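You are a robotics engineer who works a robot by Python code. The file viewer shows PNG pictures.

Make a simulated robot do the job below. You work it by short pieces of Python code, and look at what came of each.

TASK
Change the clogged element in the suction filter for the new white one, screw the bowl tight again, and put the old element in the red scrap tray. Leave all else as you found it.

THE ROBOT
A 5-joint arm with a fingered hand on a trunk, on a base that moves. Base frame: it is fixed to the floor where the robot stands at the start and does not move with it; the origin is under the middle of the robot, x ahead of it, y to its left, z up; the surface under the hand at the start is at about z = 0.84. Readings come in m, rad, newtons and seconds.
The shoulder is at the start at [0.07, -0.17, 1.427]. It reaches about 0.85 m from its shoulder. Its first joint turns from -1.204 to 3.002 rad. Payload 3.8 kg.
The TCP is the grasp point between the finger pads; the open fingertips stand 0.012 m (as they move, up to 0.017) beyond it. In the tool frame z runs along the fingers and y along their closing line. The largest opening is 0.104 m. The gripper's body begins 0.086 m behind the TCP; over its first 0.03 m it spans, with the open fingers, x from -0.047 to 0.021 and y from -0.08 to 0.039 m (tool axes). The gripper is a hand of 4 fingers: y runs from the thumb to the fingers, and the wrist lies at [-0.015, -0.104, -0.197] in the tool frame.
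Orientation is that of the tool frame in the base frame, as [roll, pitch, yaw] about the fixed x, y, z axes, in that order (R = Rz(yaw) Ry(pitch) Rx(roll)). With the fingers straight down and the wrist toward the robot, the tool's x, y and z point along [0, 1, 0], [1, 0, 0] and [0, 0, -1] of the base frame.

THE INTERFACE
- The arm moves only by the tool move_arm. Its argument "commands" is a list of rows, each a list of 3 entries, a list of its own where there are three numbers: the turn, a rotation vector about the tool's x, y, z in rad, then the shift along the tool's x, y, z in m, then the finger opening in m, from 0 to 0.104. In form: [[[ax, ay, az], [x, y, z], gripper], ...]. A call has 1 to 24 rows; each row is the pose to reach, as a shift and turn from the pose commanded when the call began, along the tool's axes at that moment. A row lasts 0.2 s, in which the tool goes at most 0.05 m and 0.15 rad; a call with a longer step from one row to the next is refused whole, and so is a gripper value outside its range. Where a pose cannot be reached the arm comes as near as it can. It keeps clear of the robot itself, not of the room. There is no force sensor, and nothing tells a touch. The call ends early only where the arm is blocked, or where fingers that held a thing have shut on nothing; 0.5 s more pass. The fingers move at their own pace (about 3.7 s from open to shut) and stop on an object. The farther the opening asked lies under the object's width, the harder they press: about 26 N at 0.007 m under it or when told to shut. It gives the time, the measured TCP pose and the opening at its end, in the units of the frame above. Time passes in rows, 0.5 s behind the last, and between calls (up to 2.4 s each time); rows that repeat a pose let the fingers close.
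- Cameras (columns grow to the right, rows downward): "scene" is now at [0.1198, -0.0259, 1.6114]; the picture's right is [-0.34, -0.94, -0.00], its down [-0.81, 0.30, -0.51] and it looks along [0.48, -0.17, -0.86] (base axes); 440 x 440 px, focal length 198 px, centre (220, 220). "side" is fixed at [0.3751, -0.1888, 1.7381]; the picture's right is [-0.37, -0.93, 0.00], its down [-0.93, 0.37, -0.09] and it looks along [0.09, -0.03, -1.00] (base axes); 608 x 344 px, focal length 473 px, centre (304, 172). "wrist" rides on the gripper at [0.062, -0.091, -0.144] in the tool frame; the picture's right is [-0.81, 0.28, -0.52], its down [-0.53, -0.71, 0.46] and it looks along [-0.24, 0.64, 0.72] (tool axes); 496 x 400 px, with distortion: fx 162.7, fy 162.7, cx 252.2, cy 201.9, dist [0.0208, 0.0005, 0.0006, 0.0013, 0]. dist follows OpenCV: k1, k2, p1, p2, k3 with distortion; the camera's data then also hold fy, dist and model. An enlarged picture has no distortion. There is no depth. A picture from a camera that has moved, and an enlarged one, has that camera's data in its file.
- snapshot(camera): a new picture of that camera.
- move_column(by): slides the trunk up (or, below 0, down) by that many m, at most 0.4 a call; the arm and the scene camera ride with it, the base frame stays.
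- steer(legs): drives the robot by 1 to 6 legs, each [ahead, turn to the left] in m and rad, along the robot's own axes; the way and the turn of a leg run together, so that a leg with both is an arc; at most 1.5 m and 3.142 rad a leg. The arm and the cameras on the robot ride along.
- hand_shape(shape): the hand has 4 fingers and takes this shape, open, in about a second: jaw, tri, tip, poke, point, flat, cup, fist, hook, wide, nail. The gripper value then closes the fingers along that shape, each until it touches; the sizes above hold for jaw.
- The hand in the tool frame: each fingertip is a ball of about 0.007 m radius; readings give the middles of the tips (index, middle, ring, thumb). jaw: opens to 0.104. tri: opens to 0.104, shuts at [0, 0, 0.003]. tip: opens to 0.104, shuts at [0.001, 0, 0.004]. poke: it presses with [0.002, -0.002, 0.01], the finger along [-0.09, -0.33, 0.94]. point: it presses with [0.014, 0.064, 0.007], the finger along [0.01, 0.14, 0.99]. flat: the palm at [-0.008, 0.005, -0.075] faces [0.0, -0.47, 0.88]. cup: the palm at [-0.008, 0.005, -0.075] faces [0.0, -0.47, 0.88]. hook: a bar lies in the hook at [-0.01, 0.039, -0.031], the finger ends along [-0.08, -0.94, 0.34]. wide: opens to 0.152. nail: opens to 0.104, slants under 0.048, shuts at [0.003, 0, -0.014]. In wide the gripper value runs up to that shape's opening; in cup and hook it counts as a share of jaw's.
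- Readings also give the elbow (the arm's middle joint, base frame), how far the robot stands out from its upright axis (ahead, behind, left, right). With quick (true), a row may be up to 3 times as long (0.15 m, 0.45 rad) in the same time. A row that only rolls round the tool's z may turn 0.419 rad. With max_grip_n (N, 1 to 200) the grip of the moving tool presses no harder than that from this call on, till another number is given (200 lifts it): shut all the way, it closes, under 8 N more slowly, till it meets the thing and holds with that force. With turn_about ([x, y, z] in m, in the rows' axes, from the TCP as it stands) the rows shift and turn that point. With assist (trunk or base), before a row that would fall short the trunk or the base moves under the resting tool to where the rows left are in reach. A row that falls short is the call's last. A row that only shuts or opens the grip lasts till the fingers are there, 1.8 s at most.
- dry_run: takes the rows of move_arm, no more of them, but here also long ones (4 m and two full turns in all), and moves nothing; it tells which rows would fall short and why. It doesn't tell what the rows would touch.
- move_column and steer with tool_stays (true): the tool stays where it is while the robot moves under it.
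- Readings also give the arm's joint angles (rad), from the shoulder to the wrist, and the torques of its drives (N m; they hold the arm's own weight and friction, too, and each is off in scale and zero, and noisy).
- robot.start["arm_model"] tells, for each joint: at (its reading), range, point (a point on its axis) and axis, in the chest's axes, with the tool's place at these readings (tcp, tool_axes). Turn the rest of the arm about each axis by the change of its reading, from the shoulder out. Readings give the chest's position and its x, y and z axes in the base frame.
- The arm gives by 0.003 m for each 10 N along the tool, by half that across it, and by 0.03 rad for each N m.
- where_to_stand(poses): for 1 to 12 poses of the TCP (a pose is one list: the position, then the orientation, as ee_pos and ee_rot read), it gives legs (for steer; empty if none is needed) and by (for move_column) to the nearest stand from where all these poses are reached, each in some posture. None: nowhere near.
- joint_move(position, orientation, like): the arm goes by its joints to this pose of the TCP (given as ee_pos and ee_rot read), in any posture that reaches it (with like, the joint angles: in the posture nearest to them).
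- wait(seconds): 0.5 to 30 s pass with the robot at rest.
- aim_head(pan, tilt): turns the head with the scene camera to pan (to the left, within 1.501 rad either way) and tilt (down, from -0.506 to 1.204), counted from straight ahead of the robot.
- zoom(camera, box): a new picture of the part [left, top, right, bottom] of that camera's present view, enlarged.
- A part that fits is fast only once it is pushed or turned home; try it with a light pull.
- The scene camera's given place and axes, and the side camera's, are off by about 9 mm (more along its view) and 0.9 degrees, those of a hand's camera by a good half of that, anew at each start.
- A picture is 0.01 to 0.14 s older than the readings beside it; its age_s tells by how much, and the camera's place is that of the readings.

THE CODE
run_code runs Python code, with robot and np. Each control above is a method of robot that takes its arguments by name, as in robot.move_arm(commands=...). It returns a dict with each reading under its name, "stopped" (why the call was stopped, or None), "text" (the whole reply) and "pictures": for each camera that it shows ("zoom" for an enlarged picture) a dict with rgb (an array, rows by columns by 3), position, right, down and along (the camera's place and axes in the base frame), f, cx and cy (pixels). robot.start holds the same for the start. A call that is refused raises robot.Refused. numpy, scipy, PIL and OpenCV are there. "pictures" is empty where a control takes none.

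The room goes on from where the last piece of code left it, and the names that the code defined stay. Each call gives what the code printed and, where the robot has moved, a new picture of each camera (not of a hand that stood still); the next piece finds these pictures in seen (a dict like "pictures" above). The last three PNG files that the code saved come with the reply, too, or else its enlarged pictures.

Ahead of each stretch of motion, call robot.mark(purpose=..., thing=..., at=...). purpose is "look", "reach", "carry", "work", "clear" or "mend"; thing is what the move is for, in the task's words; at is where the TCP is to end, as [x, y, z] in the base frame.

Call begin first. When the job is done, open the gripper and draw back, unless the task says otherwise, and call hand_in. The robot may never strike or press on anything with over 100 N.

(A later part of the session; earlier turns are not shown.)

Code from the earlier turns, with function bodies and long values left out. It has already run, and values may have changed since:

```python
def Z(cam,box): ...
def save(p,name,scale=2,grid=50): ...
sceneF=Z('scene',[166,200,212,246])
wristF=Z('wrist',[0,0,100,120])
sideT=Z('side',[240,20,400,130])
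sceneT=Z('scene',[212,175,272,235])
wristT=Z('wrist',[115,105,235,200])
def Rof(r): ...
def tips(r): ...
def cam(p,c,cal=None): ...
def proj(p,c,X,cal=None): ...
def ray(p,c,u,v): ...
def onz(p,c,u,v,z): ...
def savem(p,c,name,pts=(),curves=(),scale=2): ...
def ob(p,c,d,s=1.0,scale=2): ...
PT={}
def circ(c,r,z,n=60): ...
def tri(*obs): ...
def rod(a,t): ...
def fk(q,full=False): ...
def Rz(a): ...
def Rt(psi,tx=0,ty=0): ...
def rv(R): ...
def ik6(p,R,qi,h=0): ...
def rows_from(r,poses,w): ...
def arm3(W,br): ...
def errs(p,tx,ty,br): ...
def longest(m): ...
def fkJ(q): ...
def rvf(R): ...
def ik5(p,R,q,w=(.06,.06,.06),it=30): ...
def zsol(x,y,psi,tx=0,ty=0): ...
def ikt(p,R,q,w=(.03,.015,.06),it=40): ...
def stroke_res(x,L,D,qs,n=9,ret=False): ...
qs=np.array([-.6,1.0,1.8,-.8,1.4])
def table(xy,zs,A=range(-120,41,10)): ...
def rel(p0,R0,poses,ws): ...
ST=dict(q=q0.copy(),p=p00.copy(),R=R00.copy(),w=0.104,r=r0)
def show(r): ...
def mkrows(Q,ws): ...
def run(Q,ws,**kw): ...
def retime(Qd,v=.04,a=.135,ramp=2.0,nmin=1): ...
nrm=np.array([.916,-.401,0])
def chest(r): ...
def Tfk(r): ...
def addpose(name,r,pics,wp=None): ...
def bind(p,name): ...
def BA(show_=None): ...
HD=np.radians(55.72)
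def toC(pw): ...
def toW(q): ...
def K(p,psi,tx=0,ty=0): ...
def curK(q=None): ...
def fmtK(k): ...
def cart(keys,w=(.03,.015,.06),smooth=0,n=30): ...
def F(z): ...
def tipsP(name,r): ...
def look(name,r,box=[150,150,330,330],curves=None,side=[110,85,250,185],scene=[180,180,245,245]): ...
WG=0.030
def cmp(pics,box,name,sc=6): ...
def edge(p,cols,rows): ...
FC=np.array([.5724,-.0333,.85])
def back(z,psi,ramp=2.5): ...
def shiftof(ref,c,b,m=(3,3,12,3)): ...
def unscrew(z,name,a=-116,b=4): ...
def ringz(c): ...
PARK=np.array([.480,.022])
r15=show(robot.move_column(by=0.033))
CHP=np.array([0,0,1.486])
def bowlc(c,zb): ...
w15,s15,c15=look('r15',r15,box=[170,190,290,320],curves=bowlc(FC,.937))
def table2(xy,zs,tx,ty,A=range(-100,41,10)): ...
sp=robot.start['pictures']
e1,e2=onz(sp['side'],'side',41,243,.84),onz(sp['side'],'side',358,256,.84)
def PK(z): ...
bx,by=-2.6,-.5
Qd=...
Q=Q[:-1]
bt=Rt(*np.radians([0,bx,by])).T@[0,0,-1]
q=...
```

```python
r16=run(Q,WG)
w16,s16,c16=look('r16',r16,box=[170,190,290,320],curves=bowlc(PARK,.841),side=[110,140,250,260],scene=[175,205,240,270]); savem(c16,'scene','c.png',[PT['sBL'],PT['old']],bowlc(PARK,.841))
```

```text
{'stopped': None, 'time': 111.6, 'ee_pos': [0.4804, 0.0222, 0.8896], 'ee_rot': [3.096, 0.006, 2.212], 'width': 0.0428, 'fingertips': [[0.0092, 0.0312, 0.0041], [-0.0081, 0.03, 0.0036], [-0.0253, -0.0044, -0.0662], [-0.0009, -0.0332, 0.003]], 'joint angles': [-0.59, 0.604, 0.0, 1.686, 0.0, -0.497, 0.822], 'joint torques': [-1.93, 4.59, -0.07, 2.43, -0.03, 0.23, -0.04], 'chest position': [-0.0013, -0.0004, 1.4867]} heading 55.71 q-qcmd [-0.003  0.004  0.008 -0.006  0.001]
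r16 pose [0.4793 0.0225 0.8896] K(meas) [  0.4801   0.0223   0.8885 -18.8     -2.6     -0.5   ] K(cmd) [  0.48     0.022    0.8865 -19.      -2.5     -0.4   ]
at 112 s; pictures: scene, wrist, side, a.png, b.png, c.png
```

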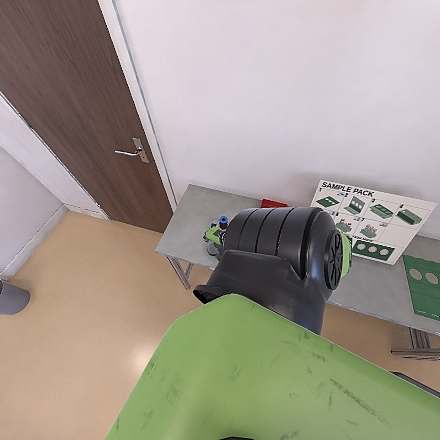

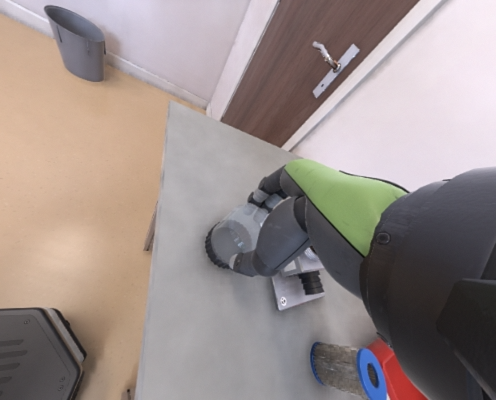

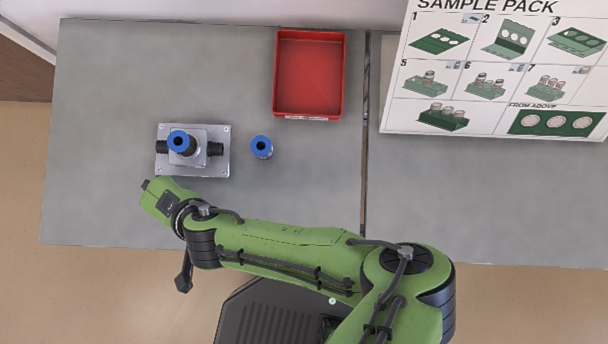

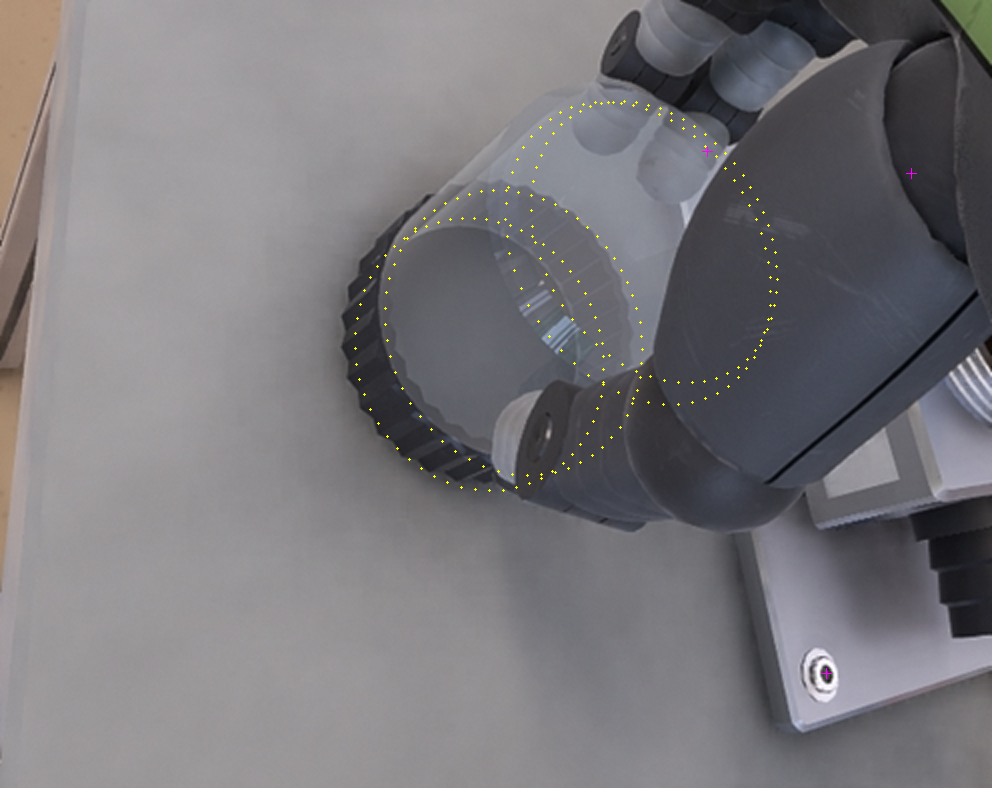

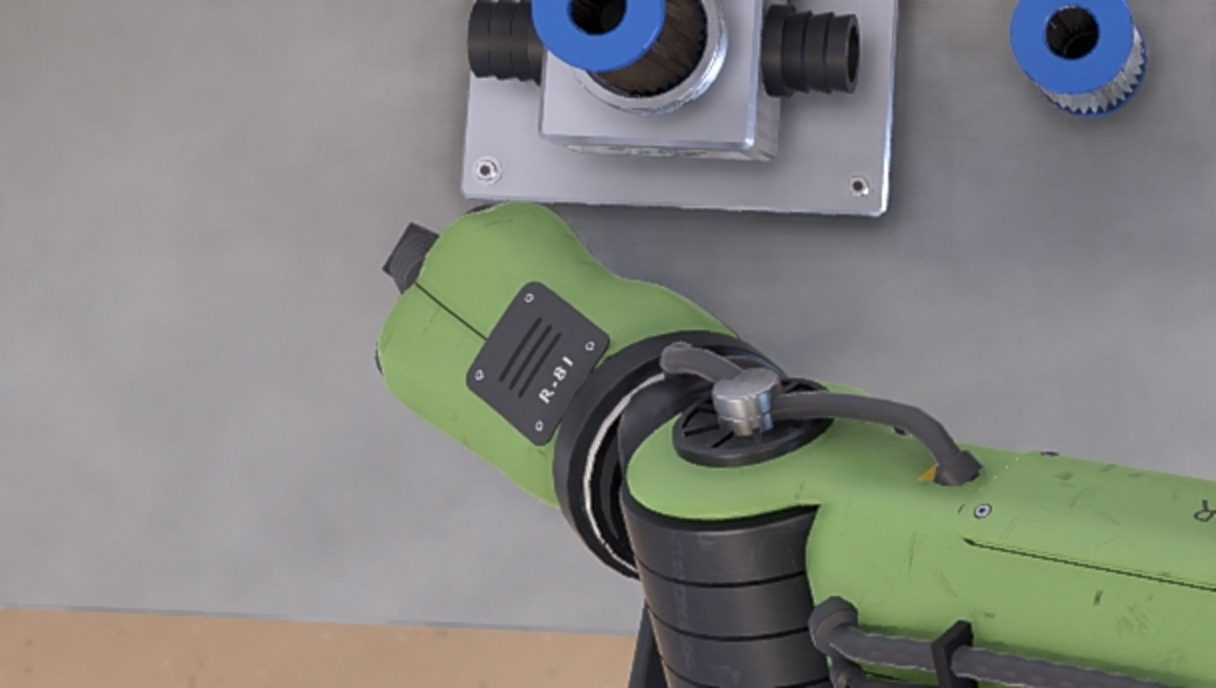

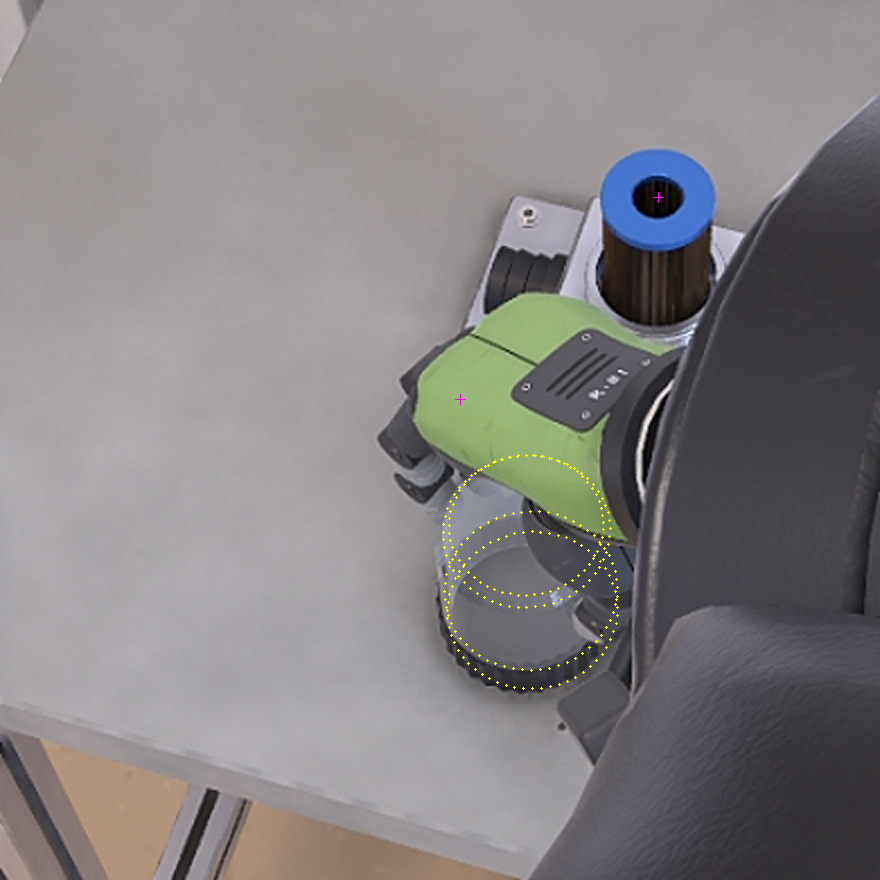

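```python
tr=[tri((sideT,'side',*a),(sceneT,'scene',*b),(wristT,'wrist',*c)) for a,b,c in (((342,66),(203,130),(628,143)),((766,86),(579,151),(872,450)),((741,596),(577,539),(398,612)),((310,578),(170,512),(82,200)))]
TRAY=np.mean(tr,0); print(np.round(tr,3),TRAY,'floor',tri((sideT,'side',362,122),(sceneT,'scene',211,202),(wristT,'wrist',602,237)))
NEW=PT['new'].copy()
for t in ((0,0),(-2.6,-.5),(-2,-2)):
    print(t); table2(FC,[1.0,.98,.96,.95,.935],*t)
table2(TRAY,[.97,.95,.93,.91,.89],-2,-2); table2(NEW,[.98,.96,.94,.92,.90,.887],-2,-2,A=range(-130,41,10))
sOld=Z('side',[142,120,244,182]); cOld=Z('scene',[205,205,240,240]); wN=Z('wrist',[290,320,410,400]); save(sOld,'a.png'); save(cOld,'b.png'); save(wN,'c.png')
```

```text
[[ 0.718 -0.262  0.878]
 [ 0.666 -0.377  0.879]
 [ 0.525 -0.312  0.88 ]
 [ 0.577 -0.198  0.879]] [ 0.62163782 -0.28740702  0.87916511] floor [ 0.71370003 -0.2646879   0.84372049]
(0, 0)
       -100  -90  -80  -70  -60  -50  -40  -30  -20  -10    0   10   20   30   40
1.000   5.9  5.9  6.0  6.0  5.4  4.0  1.6  1.5  4.8  7.8  7.9  4.0  0.8  6.2   12
0.980   4.3  4.2  4.3  4.3  4.1  3.5  2.5  1.4  0.6  0.6  2.1  5.2  9.8   15   22
0.960   2.6  2.5  2.6  2.7  2.9  2.8  2.8  2.8  3.2  4.5  7.0   11   16   22   29
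0.950   1.9  1.7  1.8  2.0  2.2  2.5  2.7  3.2  4.1  5.9  8.8   13   18   25   32
0.935   0.7  0.5  0.6  0.9  1.4  1.9  2.6  3.6  5.2  7.6   11   16   21   28   35
(-2.6, -0.5)
       -100  -90  -80  -70  -60  -50  -40  -30  -20  -10    0   10   20   30   40
1.000   3.3  3.3  3.4  3.4  2.9  1.6  0.5  3.4  6.6  9.7   10  6.0  0.7  5.2   11
0.980   1.6  1.5  1.6  1.7  1.5  1.0  0.1  1.1  2.0  2.1  0.6  2.8  7.8   14   20
0.960   0.0  0.1  0.1  0.1  0.2  0.3  0.2  0.2  0.5  1.8  4.4  8.5   14   20   27
0.950   0.7  0.9  0.9  0.7  0.4  0.1  0.1  0.5  1.4  3.2  6.2   11   16   23   30
0.935   1.9  2.1  2.0  1.7  1.3  0.7  0.0  1.0  2.5  4.9  8.6   13   20   26   34
(-2, -2)
       -100  -90  -80  -70  -60  -50  -40  -30  -20  -10    0   10   20   30   40
1.000   3.9  3.8  4.0  4.0  3.7  2.6  0.6  2.1  5.3  8.4   11  6.9  1.9  3.8  9.7
0.980   2.3  2.1  2.2  2.3  2.2  1.8  0.9  0.1  1.2  1.5  0.5  2.4  7.0   13   19
0.960   0.7  0.5  0.5  0.7  0.8  0.9  0.8  0.8  1.1  2.1  4.3  8.0   13   19   26
0.950   0.1  0.3  0.3  0.1  0.2  0.4  0.7  1.1  1.8  3.4  6.1   10   16   22   29
0.935   1.2  1.5  1.5  1.2  0.8  0.2  0.4  1.4  2.8  5.0  8.3   13   19   25   33
       -100  -90  -80  -70  -60  -50  -40  -30  -20  -10    0   10   20   30   40
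0.970    15   15  208  165  174   79   14   12  7.8  2.9  2.7  8.5   14   20   25
0.950    13  8.2  3.1  1.5  5.5  8.2  8.9  7.3  3.6  1.3  7.0   13   19   25   31
0.930    12  7.4  3.3  0.4  3.4  5.2  5.4  3.5  0.3  5.4   11   17   24   33   39
0.910    10  6.5  3.1  0.1  2.1  3.1  2.6  0.2  4.0  9.4   15   26   32   38   44
0.890   8.4  5.4  2.6  0.3  1.1  1.4  0.2  2.9  7.6   13   24   31   36   43   49
       -130 -120 -110 -100  -90  -80  -70  -60  -50  -40  -30  -20  -10    0   10   20   30   40
0.980    17   14   12  9.0  6.0  2.4  8.2   57   93  101   74   44   30   25   19   13  7.7  2.2
0.960    15   12  9.5  6.9  4.1  1.0  2.6  6.4   10   29   45   43   23   18   13  7.1  1.1  4.8
0.940    13   10  7.5  4.9  2.3  0.4  3.2  6.1  9.0   12   14   15   15   11  6.3  0.5  5.8   12
0.920    11  8.2  5.6  3.1  0.7  1.7  4.0  6.2  8.2  9.8   11   11  9.0  5.5  0.5  5.5   12   19
0.900   9.3  6.4  3.8  1.4  0.9  2.9  4.8  6.4  7.7  8.5  8.5  7.5  5.0  1.0  4.4   11   17   24
0.887   8.1  5.2  2.6  0.3  1.8  3.7  5.3  6.6  7.5  7.9  7.4  5.8  2.9  1.5  7.1   14   20   28
at 112 s; pictures: a.png, b.png, c.png
```

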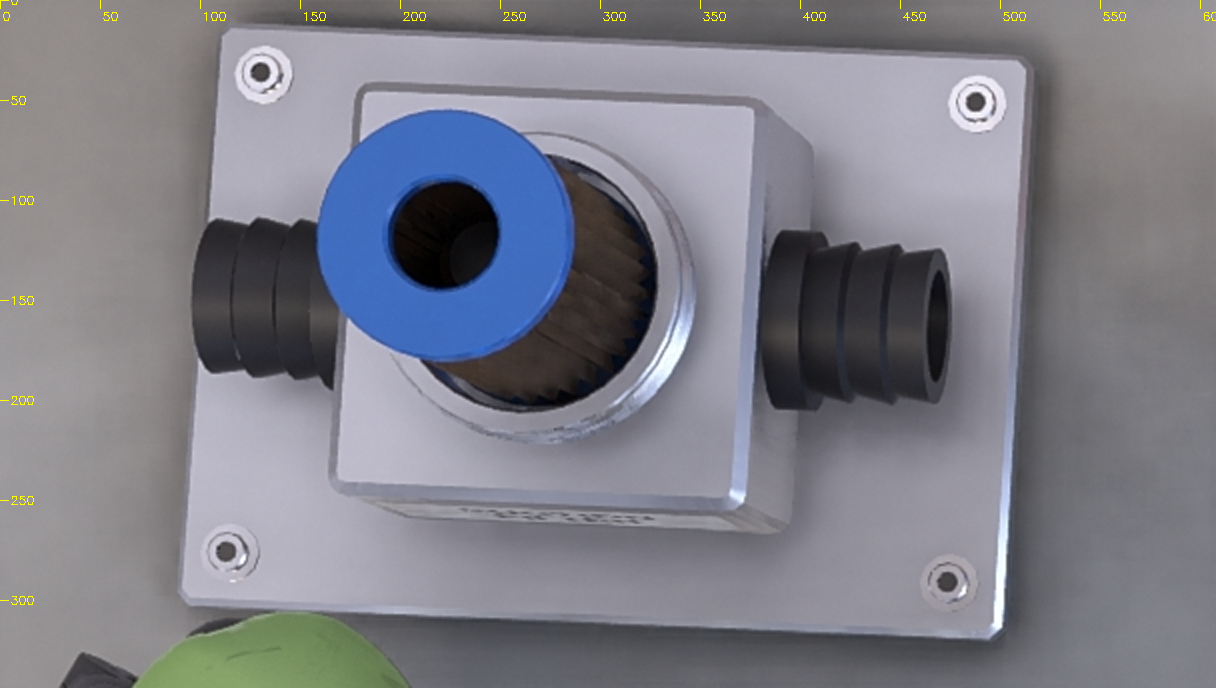

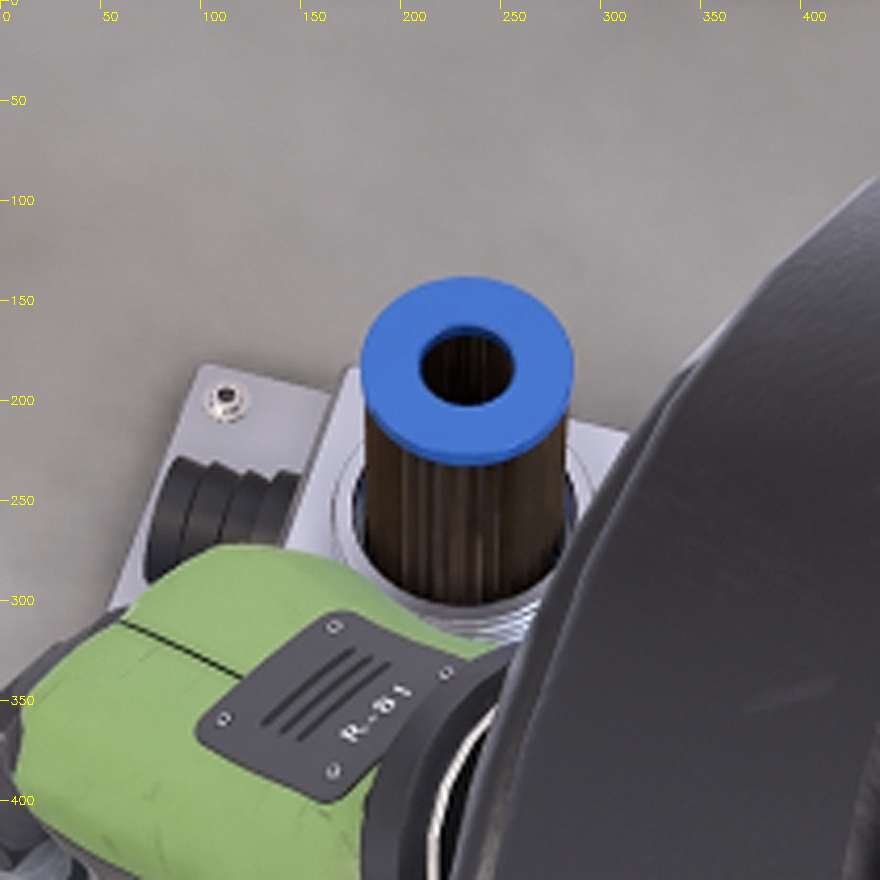

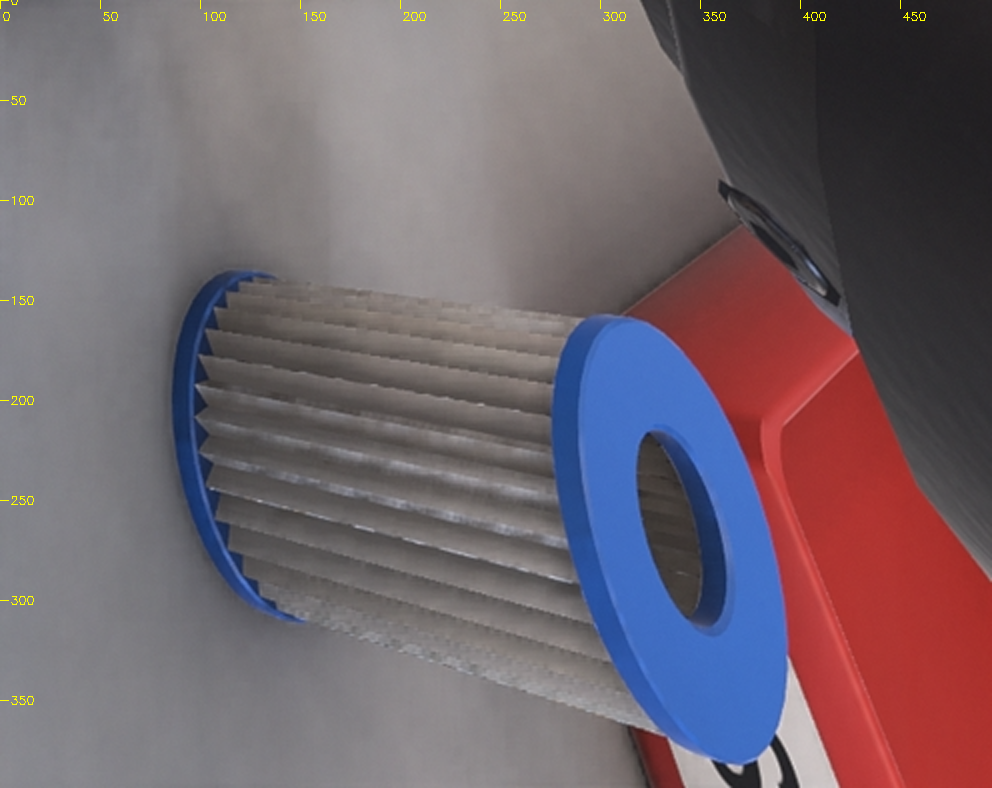

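```python
robot.mark(purpose='reach',thing='old (clogged) element',at=F(.935).tolist())
ex,ey=-1.7,-1.0
Qd=cart([K(PK(.935),-20,bx,by),K(.85*PK(.972)+.15*F(.972),-30,bx,by),K(.4*PK(.982)+.6*F(.982),-45,ex,ey),K(F(.977),-56,ex,ey),K(F(.935),-60,ex,ey)],smooth=120)
Q=retime(Qd,v=.026,a=.13,ramp=2.5)
ws=np.interp(np.arange(len(Q)),[0,4,len(Q)-4],[.068,.068,.054])
for q,w in zip(Q,ws):
    p,R=toW(q); t=[p+R@[x,y*(w/2+.007),.004] for x,y in((.009,1),(-.009,1),(0,-1))]; print(fmtK(curK(q)),[(np.linalg.norm((a-FC)[:2]).round(3),a[2].round(3)) for a in t])
r17=run([ST['q']]+Q,np.r_[.068,ws])
def elc(c,zt): return [circ(c,.019,zt),circ(c,.0083,zt,30),circ(c,.019,zt-.0605)]
w17,s17,c17=look('r17',r17,box=[170,190,290,320],curves=elc(FC,.9498))
```

```text
path err mm [0.1 0.  0. ] deg [2.1 1.3 0.1] max dq 0.009 qmin [-0.72  0.6   1.68 -1.03  0.82]
[  0.48     0.022    0.8916 -19.1     -2.5     -0.3   ] [(np.float64(0.108), np.float64(0.889)), (np.float64(0.09), np.float64(0.889)), (np.float64(0.129), np.float64(0.886))]
[  0.48    0.022   0.907 -19.4    -2.4    -0.   ] [(np.float64(0.108), np.float64(0.905)), (np.float64(0.09), np.float64(0.905)), (np.float64(0.129), np.float64(0.901))]
[  0.4811   0.0214   0.9313 -20.6     -2.       0.4   ] [(np.float64(0.106), np.float64(0.929)), (np.float64(0.088), np.float64(0.929)), (np.float64(0.129), np.float64(0.926))]
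[  0.4879   0.0173   0.9556 -25.6     -0.9      0.8   ] [(np.float64(0.095), np.float64(0.952)), (np.float64(0.078), np.float64(0.952)), (np.float64(0.124), np.float64(0.951))]
[  0.502    0.0089   0.9726 -32.7     -0.4     -0.1   ] [(np.float64(0.076), np.float64(0.969)), (np.float64(0.058), np.float64(0.969)), (np.float64(0.111), np.float64(0.968))]
[  0.5215  -0.0028   0.9785 -39.9     -0.9     -0.8   ] [(np.float64(0.052), np.float64(0.975)), (np.float64(0.034), np.float64(0.975)), (np.float64(0.09), np.float64(0.974))]
[  0.5429  -0.0156   0.9805 -47.1     -2.      -0.9   ] [(np.float64(0.032), np.float64(0.978)), (np.float64(0.016), np.float64(0.978)), (np.float64(0.066), np.float64(0.975))]
[  0.5645  -0.0286   0.9764 -53.8     -3.2     -0.6   ] [(np.float64(0.03), np.float64(0.974)), (np.float64(0.027), np.float64(0.974)), (np.float64(0.042), np.float64(0.971))]
[  0.5723  -0.0332   0.9555 -58.      -2.6     -1.    ] [(np.float64(0.035), np.float64(0.953)), (np.float64(0.035), np.float64(0.953)), (np.float64(0.034), np.float64(0.95))]
[  0.5724  -0.0333   0.9401 -59.5     -1.6     -1.    ] [(np.float64(0.035), np.float64(0.937)), (np.float64(0.035), np.float64(0.937)), (np.float64(0.034), np.float64(0.935))]
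[  0.5724  -0.0333   0.935  -60.      -1.3     -0.9   ] [(np.float64(0.035), np.float64(0.932)), (np.float64(0.035), np.float64(0.932)), (np.float64(0.034), np.float64(0.93))]
{'stopped': None, 'time': 115.4, 'ee_pos': [0.5714, -0.0334, 0.9368], 'ee_rot': [3.118, 0.021, 1.503], 'width': 0.054, 'fingertips': [[0.0084, 0.034, 0.0036], [-0.0088, 0.0335, 0.0044], [-0.0249, -0.0071, -0.056], [0.0, -0.0358, 0.0036]], 'joint angles': [-0.515, 0.792, 0.0, 1.717, 0.0, -1.012, 1.504], 'joint torques': [-0.08, 7.92, -0.04, 2.87, 0.0, 0.05, 0.07], 'chest position': [-0.0008, -0.0004, 1.4866]} heading 55.71 q-qcmd [-0.001  0.001  0.006 -0.003 -0.009]
r17 pose [ 0.5712 -0.0327  0.9367] K(meas) [  0.5716  -0.0325   0.936  -59.5     -1.3     -1.2   ] K(cmd) [  0.5724  -0.0333   0.935  -60.      -1.3     -0.9   ]
at 115 s; pictures: scene, wrist, side, a.png, b.png, c.png
```

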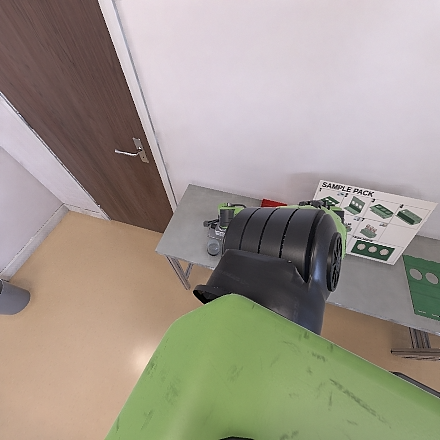

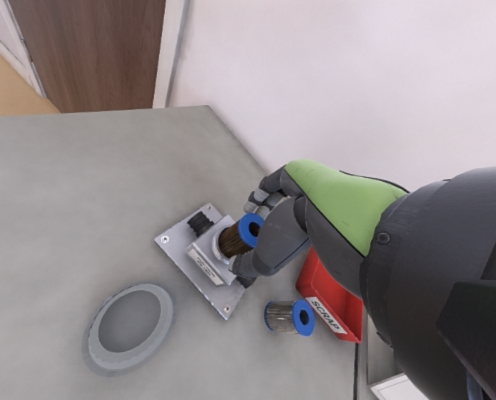

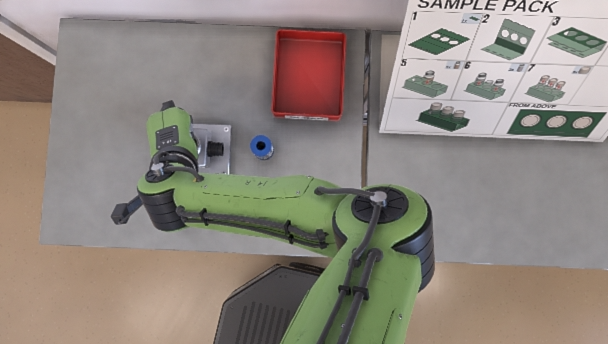

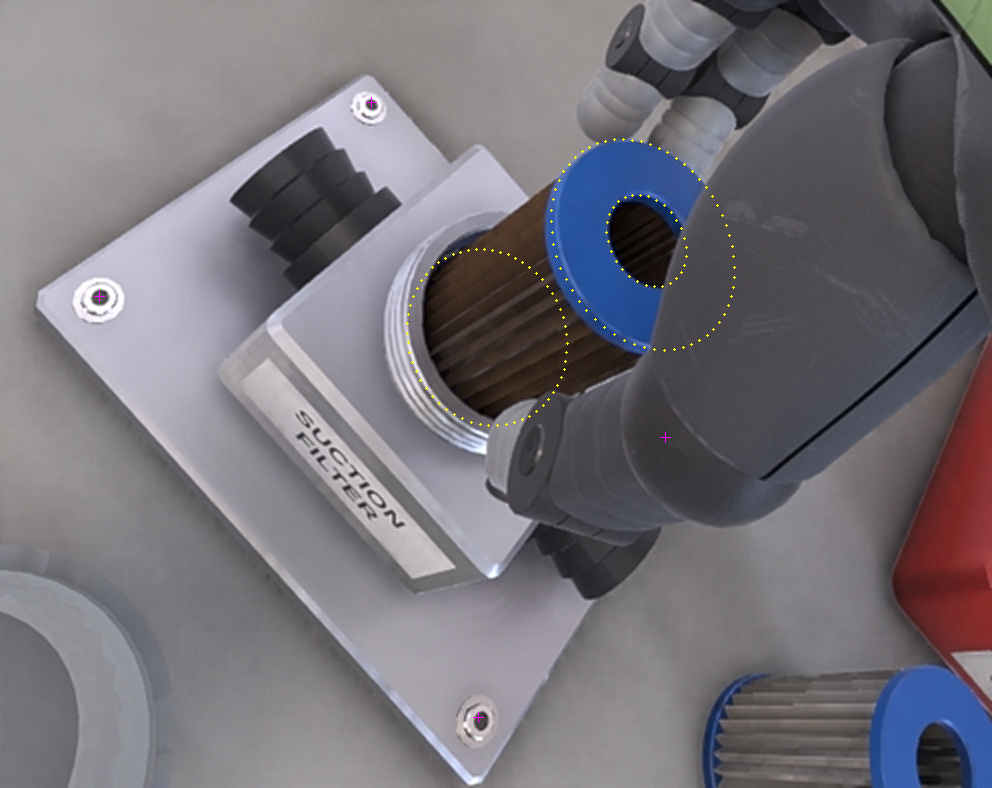

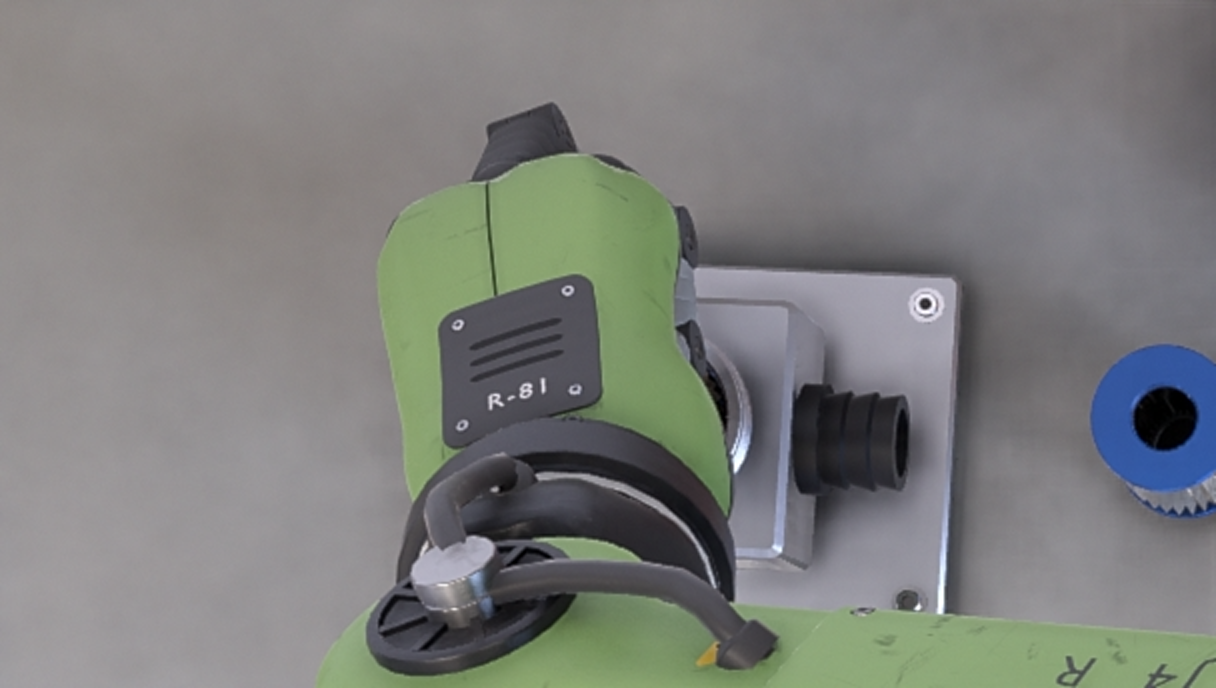

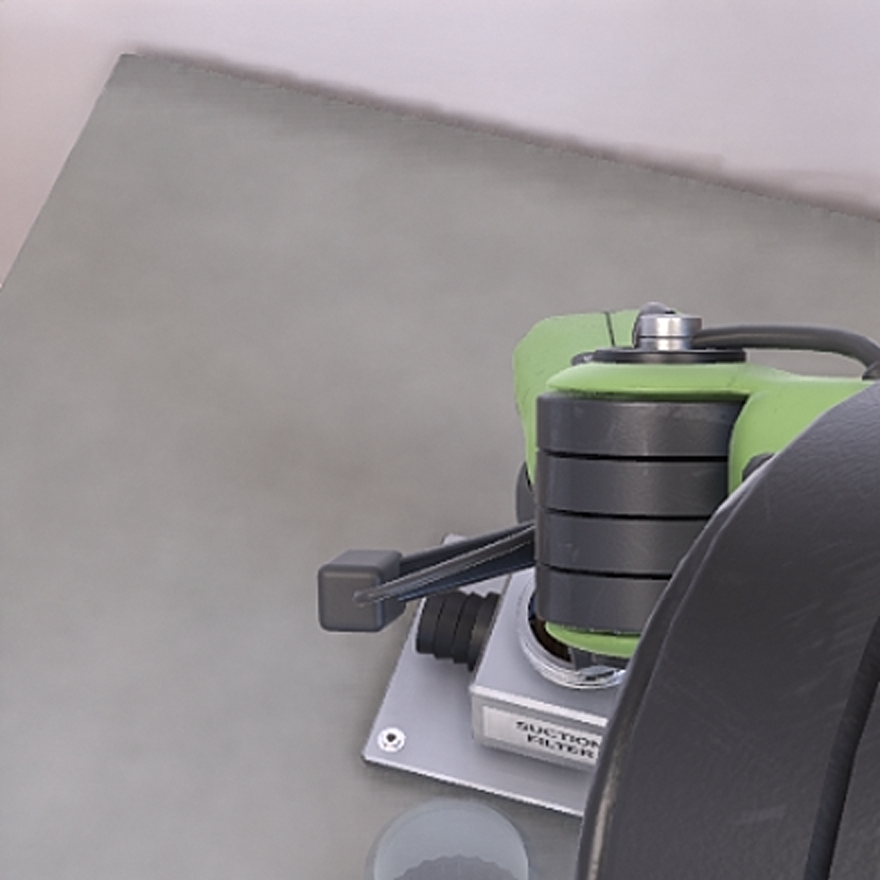

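```python
wB17=Z('wrist',[70,270,190,390]); cB17=Z('scene',[195,230,235,270]); wN17=Z('wrist',[250,280,330,350]); bind(wB17,'r17'); bind(wN17,'r17')
robot.mark(purpose='work',thing='pull the old element off the filter head',at=F(.975).tolist())
r18=run([ST['q']],0.015,max_grip_n=16)
w18=Z('wrist',[170,190,290,320]); addpose('r18',r18,[w18],w18)
Q=retime(cart([K(F(.95),-58,-1.5,-1),K(F(.978),-48,-1.5,-1)],smooth=30),v=.009,ramp=2)
r19=run(Q,0.015)
w19,s19,c19=look('r19',r19,box=[170,190,290,320],curves=elc(FC,.9498+.043)); savem(w18,'wrist','b.png',[],elc(FC,.9498))
```

```text
{'stopped': None, 'time': 116.7, 'ee_pos': [0.5714, -0.0335, 0.9369], 'ee_rot': [3.118, 0.02, 1.503], 'width': 0.029, 'fingertips': [[0.0091, 0.0208, 0.0037], [-0.0087, 0.0217, 0.0044], [-0.0247, -0.0076, -0.0608], [0.0002, -0.023, 0.0031]], 'joint angles': [-0.517, 0.792, 0.0, 1.719, 0.0, -1.012, 1.504], 'joint torques': [0.9, 7.42, -0.02, 2.82, -0.01, 0.08, 0.05], 'chest position': [-0.0009, -0.0003, 1.4866]} heading 55.71 q-qcmd [-0.003  0.001  0.008 -0.003 -0.009]
path err mm [0. 0. 0.] deg [1.8 1.2 0. ] max dq 0.008 qmin [-0.71  0.79  1.71 -1.01  1.51]
{'stopped': None, 'time': 118.5, 'ee_pos': [0.5717, -0.0325, 0.9786], 'ee_rot': [3.084, 0.002, 1.709], 'width': 0.0291, 'fingertips': [[0.0091, 0.0208, 0.0037], [-0.0087, 0.0217, 0.0044], [-0.025, -0.004, -0.0664], [0.0002, -0.023, 0.0031]], 'joint angles': [-0.707, 1.016, 0.0, 1.857, 0.0, -0.888, 1.621], 'joint torques': [0.26, 7.66, -0.27, 1.99, -0.02, 0.07, 0.03], 'chest position': [-0.0009, -0.0003, 1.4866]} heading 55.71 q-qcmd [ 0.006 -0.005  0.006 -0.012 -0.016]
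r19 pose [ 0.5711 -0.0321  0.9792] K(meas) [  0.5714  -0.0319   0.9786 -47.7     -3.4     -0.3   ] K(cmd) [  0.5724  -0.0333   0.978  -48.      -3.3      0.2   ]
at 118 s; pictures: scene, wrist, side, a.png, c.png, b.png
```

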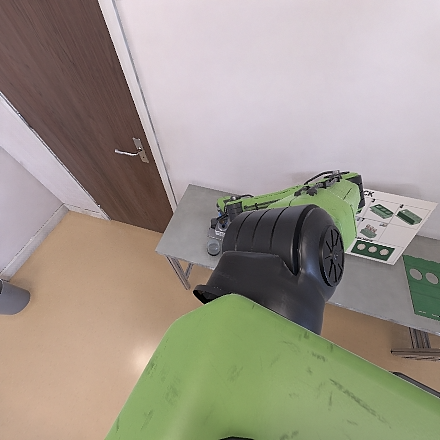

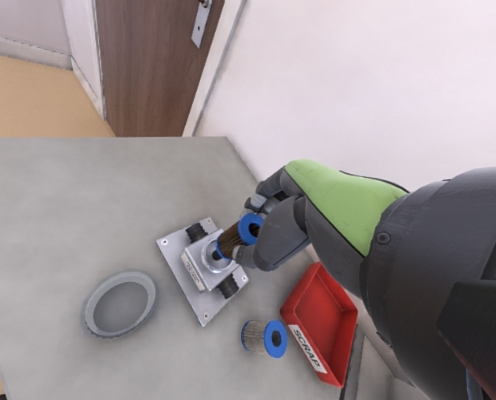

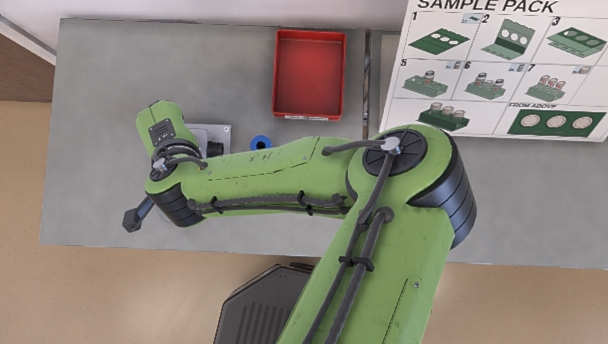

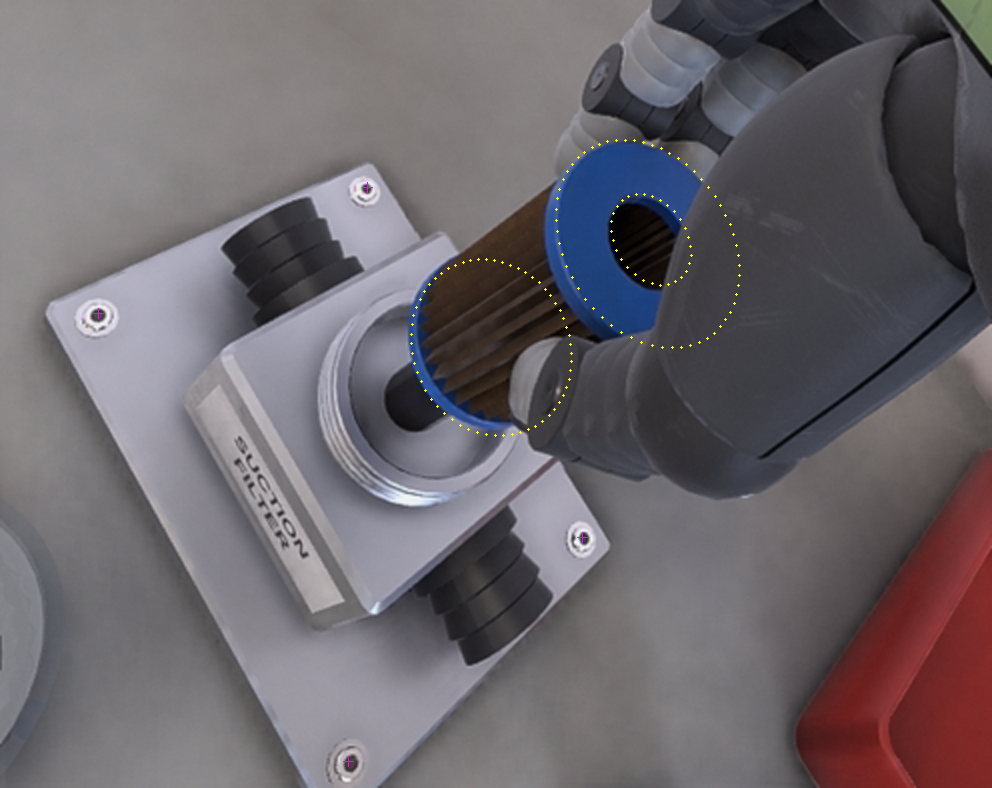

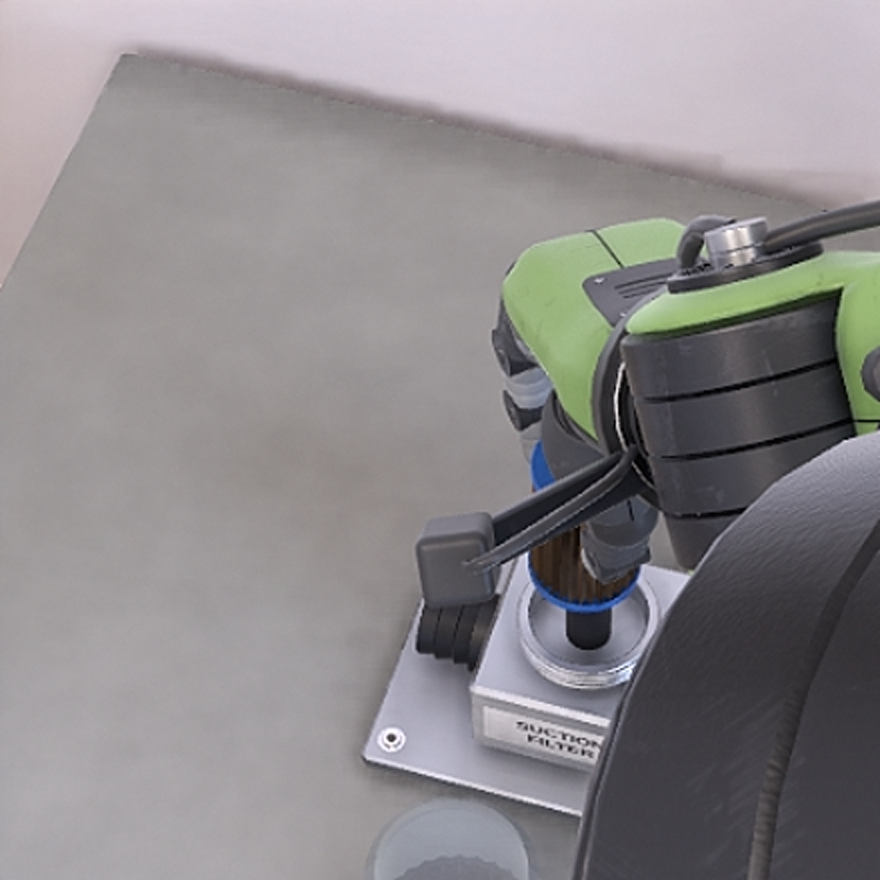

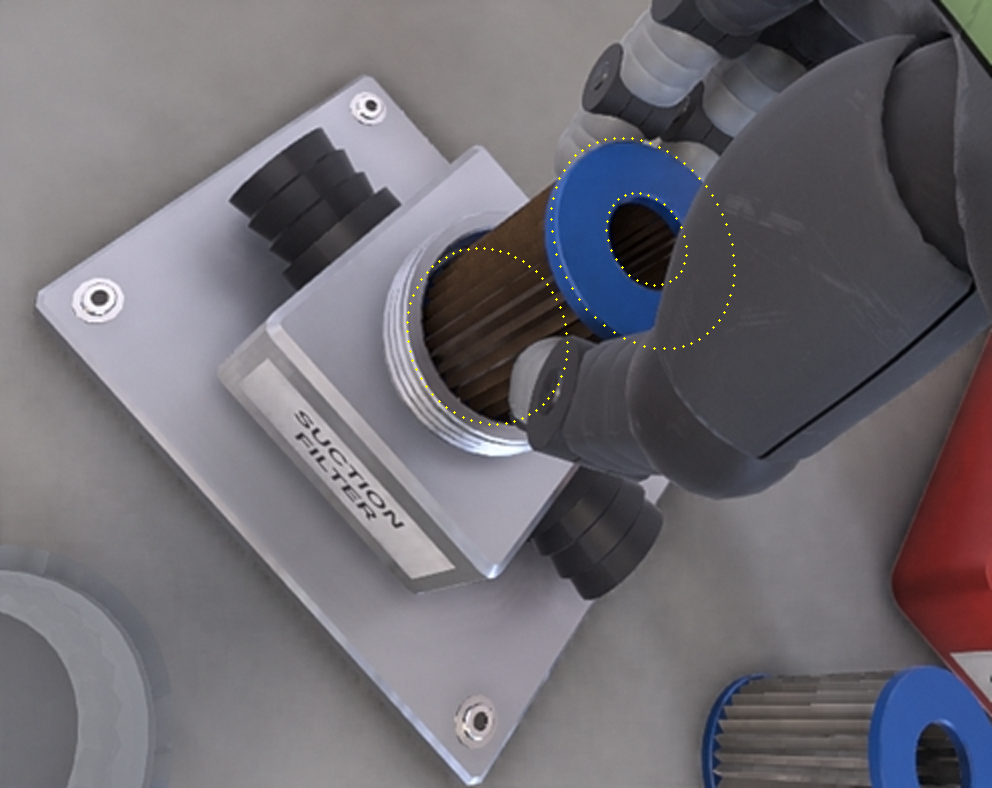

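```python
pp=dict(sOld); pp['rgb']=(255*np.clip(sOld['rgb']/90.,0,1)**.7).astype(np.uint8)
savem(pp,'side','a.png',[],[circ(FC,.0075,z,30) for z in (.919,)],scale=3)
def TR(z): return np.r_[TRAY[:2]+[-.012,.008],z]
Qd=cart([K(.8*F(.982)+.2*TR(.982),-58,ex,ey),K(.45*F(.968)+.55*TR(.968),-70,ex,ey),K(TR(.945),-71,ex,ey),K(TR(.903),-68,ex,ey)],smooth=80)
Q=retime(Qd,v=.035,a=.13,ramp=2.5); q=Q[-1]; Q=Q[:-1]
for z in (.899,.893,.8895):
    q,e=ikt(toC(TR(z)),Rt(*np.radians([-67,-1.4,-1])),q); Q.append(q)
for q in Q: print(fmtK(curK(q)),q.round(2),(CHP+Rz(HD)@fk(q,True)[2][2]).round(2))
```

```text
path err mm [0. 0. 0.] deg [0.9 2.  0.1] max dq 0.013 qmin [-1.07  0.97  1.17 -0.89  1.64]
[  0.5734  -0.04     0.9785 -49.3     -3.2      0.1   ] [-0.73  1.04  1.85 -0.88  1.68] [ 0.37 -0.28  1.34]
[  0.5764  -0.06     0.9801 -53.4     -3.       0.2   ] [-0.79  1.09  1.85 -0.89  1.81] [ 0.38 -0.28  1.36]
[  0.5812  -0.0917   0.9799 -59.1     -2.6      0.8   ] [-0.88  1.17  1.82 -0.88  2.01] [ 0.39 -0.28  1.38]
[  0.5862  -0.1248   0.9751 -63.8     -2.3      0.8   ] [-0.96  1.22  1.77 -0.85  2.14] [ 0.4  -0.28  1.39]
[  0.5912  -0.1578   0.9696 -67.9     -2.2      0.6   ] [-1.02  1.24  1.71 -0.8   2.25] [ 0.4  -0.28  1.4 ]
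[  0.5962  -0.1907   0.9634 -69.9     -1.9     -0.3   ] [-1.06  1.24  1.64 -0.74  2.29] [ 0.4  -0.28  1.41]
[  0.6012  -0.2234   0.9566 -70.5     -1.5     -1.7   ] [-1.07  1.23  1.55 -0.66  2.28] [ 0.39 -0.29  1.41]
[  0.6061  -0.256    0.949  -70.8     -1.2     -2.8   ] [-1.06  1.19  1.45 -0.57  2.24] [ 0.39 -0.29  1.4 ]
[  0.6096  -0.279    0.93   -70.      -0.9     -2.8   ] [-0.96  1.09  1.3  -0.46  2.09] [ 0.36 -0.3   1.37]
[  0.6097  -0.2794   0.9098 -68.6     -0.9     -2.3   ] [-0.85  1.    1.2  -0.4   1.95] [ 0.35 -0.3   1.34]
[  0.6097  -0.2794   0.899  -67.1     -0.6     -2.    ] [-0.8   0.96  1.14 -0.34  1.87] [ 0.34 -0.29  1.33]
[  0.6097  -0.2794   0.893  -67.      -0.7     -1.8   ] [-0.77  0.94  1.11 -0.33  1.84] [ 0.34 -0.29  1.32]
[  0.6097  -0.2794   0.8895 -67.      -0.7     -1.7   ] [-0.75  0.93  1.09 -0.32  1.82] [ 0.34 -0.29  1.32]
at 118 s; pictures: a.png
```

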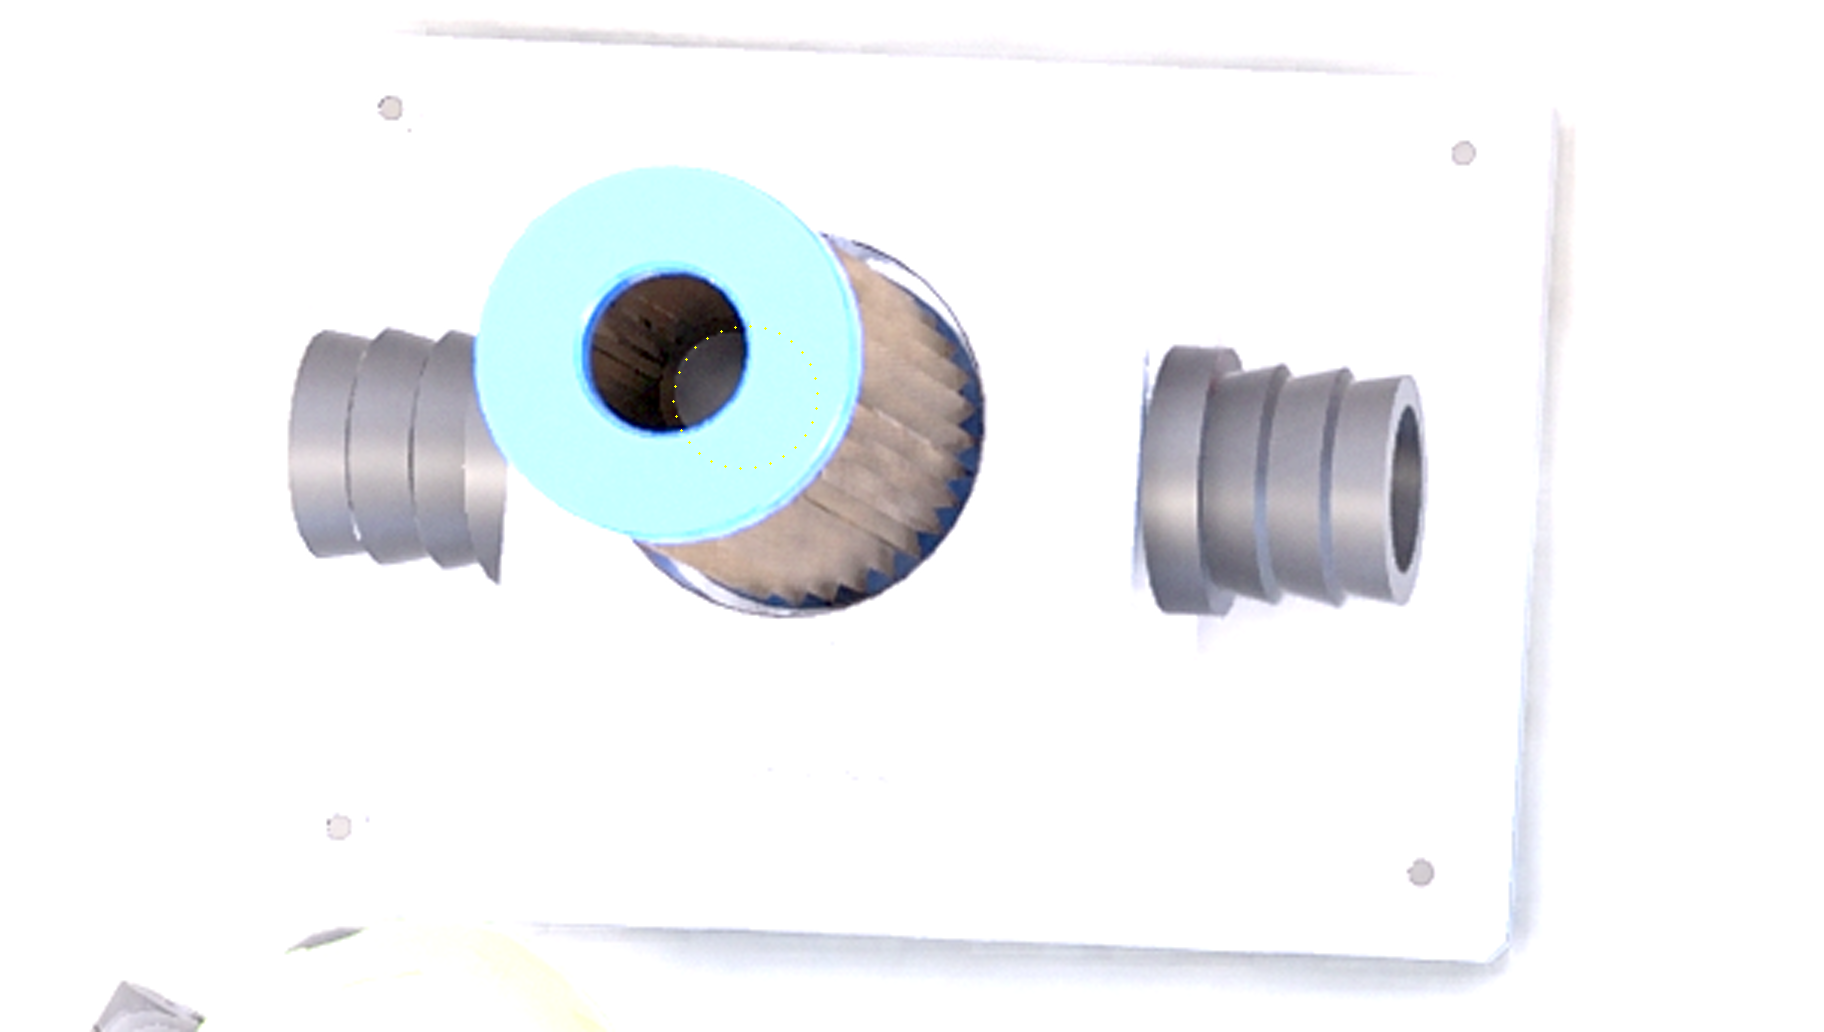

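```python
robot.mark(purpose='carry',thing='old element to the red scrap tray',at=TR(.8895).tolist())
r20=run(Q,0.015)
w20,s20,c20=look('r20',r20,box=[150,170,330,330],curves=elc(TR(0),.9035),side=[142,120,244,182],scene=[200,205,245,262])
```

```text
{'stopped': None, 'time': 121.4, 'ee_pos': [0.61, -0.2788, 0.8925], 'ee_rot': [3.127, 0.038, 1.377], 'width': 0.0291, 'fingertips': [[0.0084, 0.0197, 0.0037], [-0.0087, 0.0217, 0.0044], [-0.025, -0.004, -0.0664], [0.0002, -0.023, 0.0031]], 'joint angles': [-0.757, 0.932, 0.0, 1.105, 0.0, -0.33, 1.826], 'joint torques': [-2.94, 8.02, -0.09, -0.16, -0.03, 0.03, 0.0], 'chest position': [-0.0017, -0.0002, 1.4867]} heading 55.71 q-qcmd [-0.006  0.005  0.013 -0.011  0.001]
r20 pose [ 0.6092 -0.2783  0.8924] K(meas) [  0.6098  -0.278    0.891  -66.8     -0.8     -1.9   ] K(cmd) [  0.6097  -0.2794   0.8895 -67.      -0.7     -1.7   ]
at 121 s; pictures: scene, wrist, side, a.png, b.png, c.png
```

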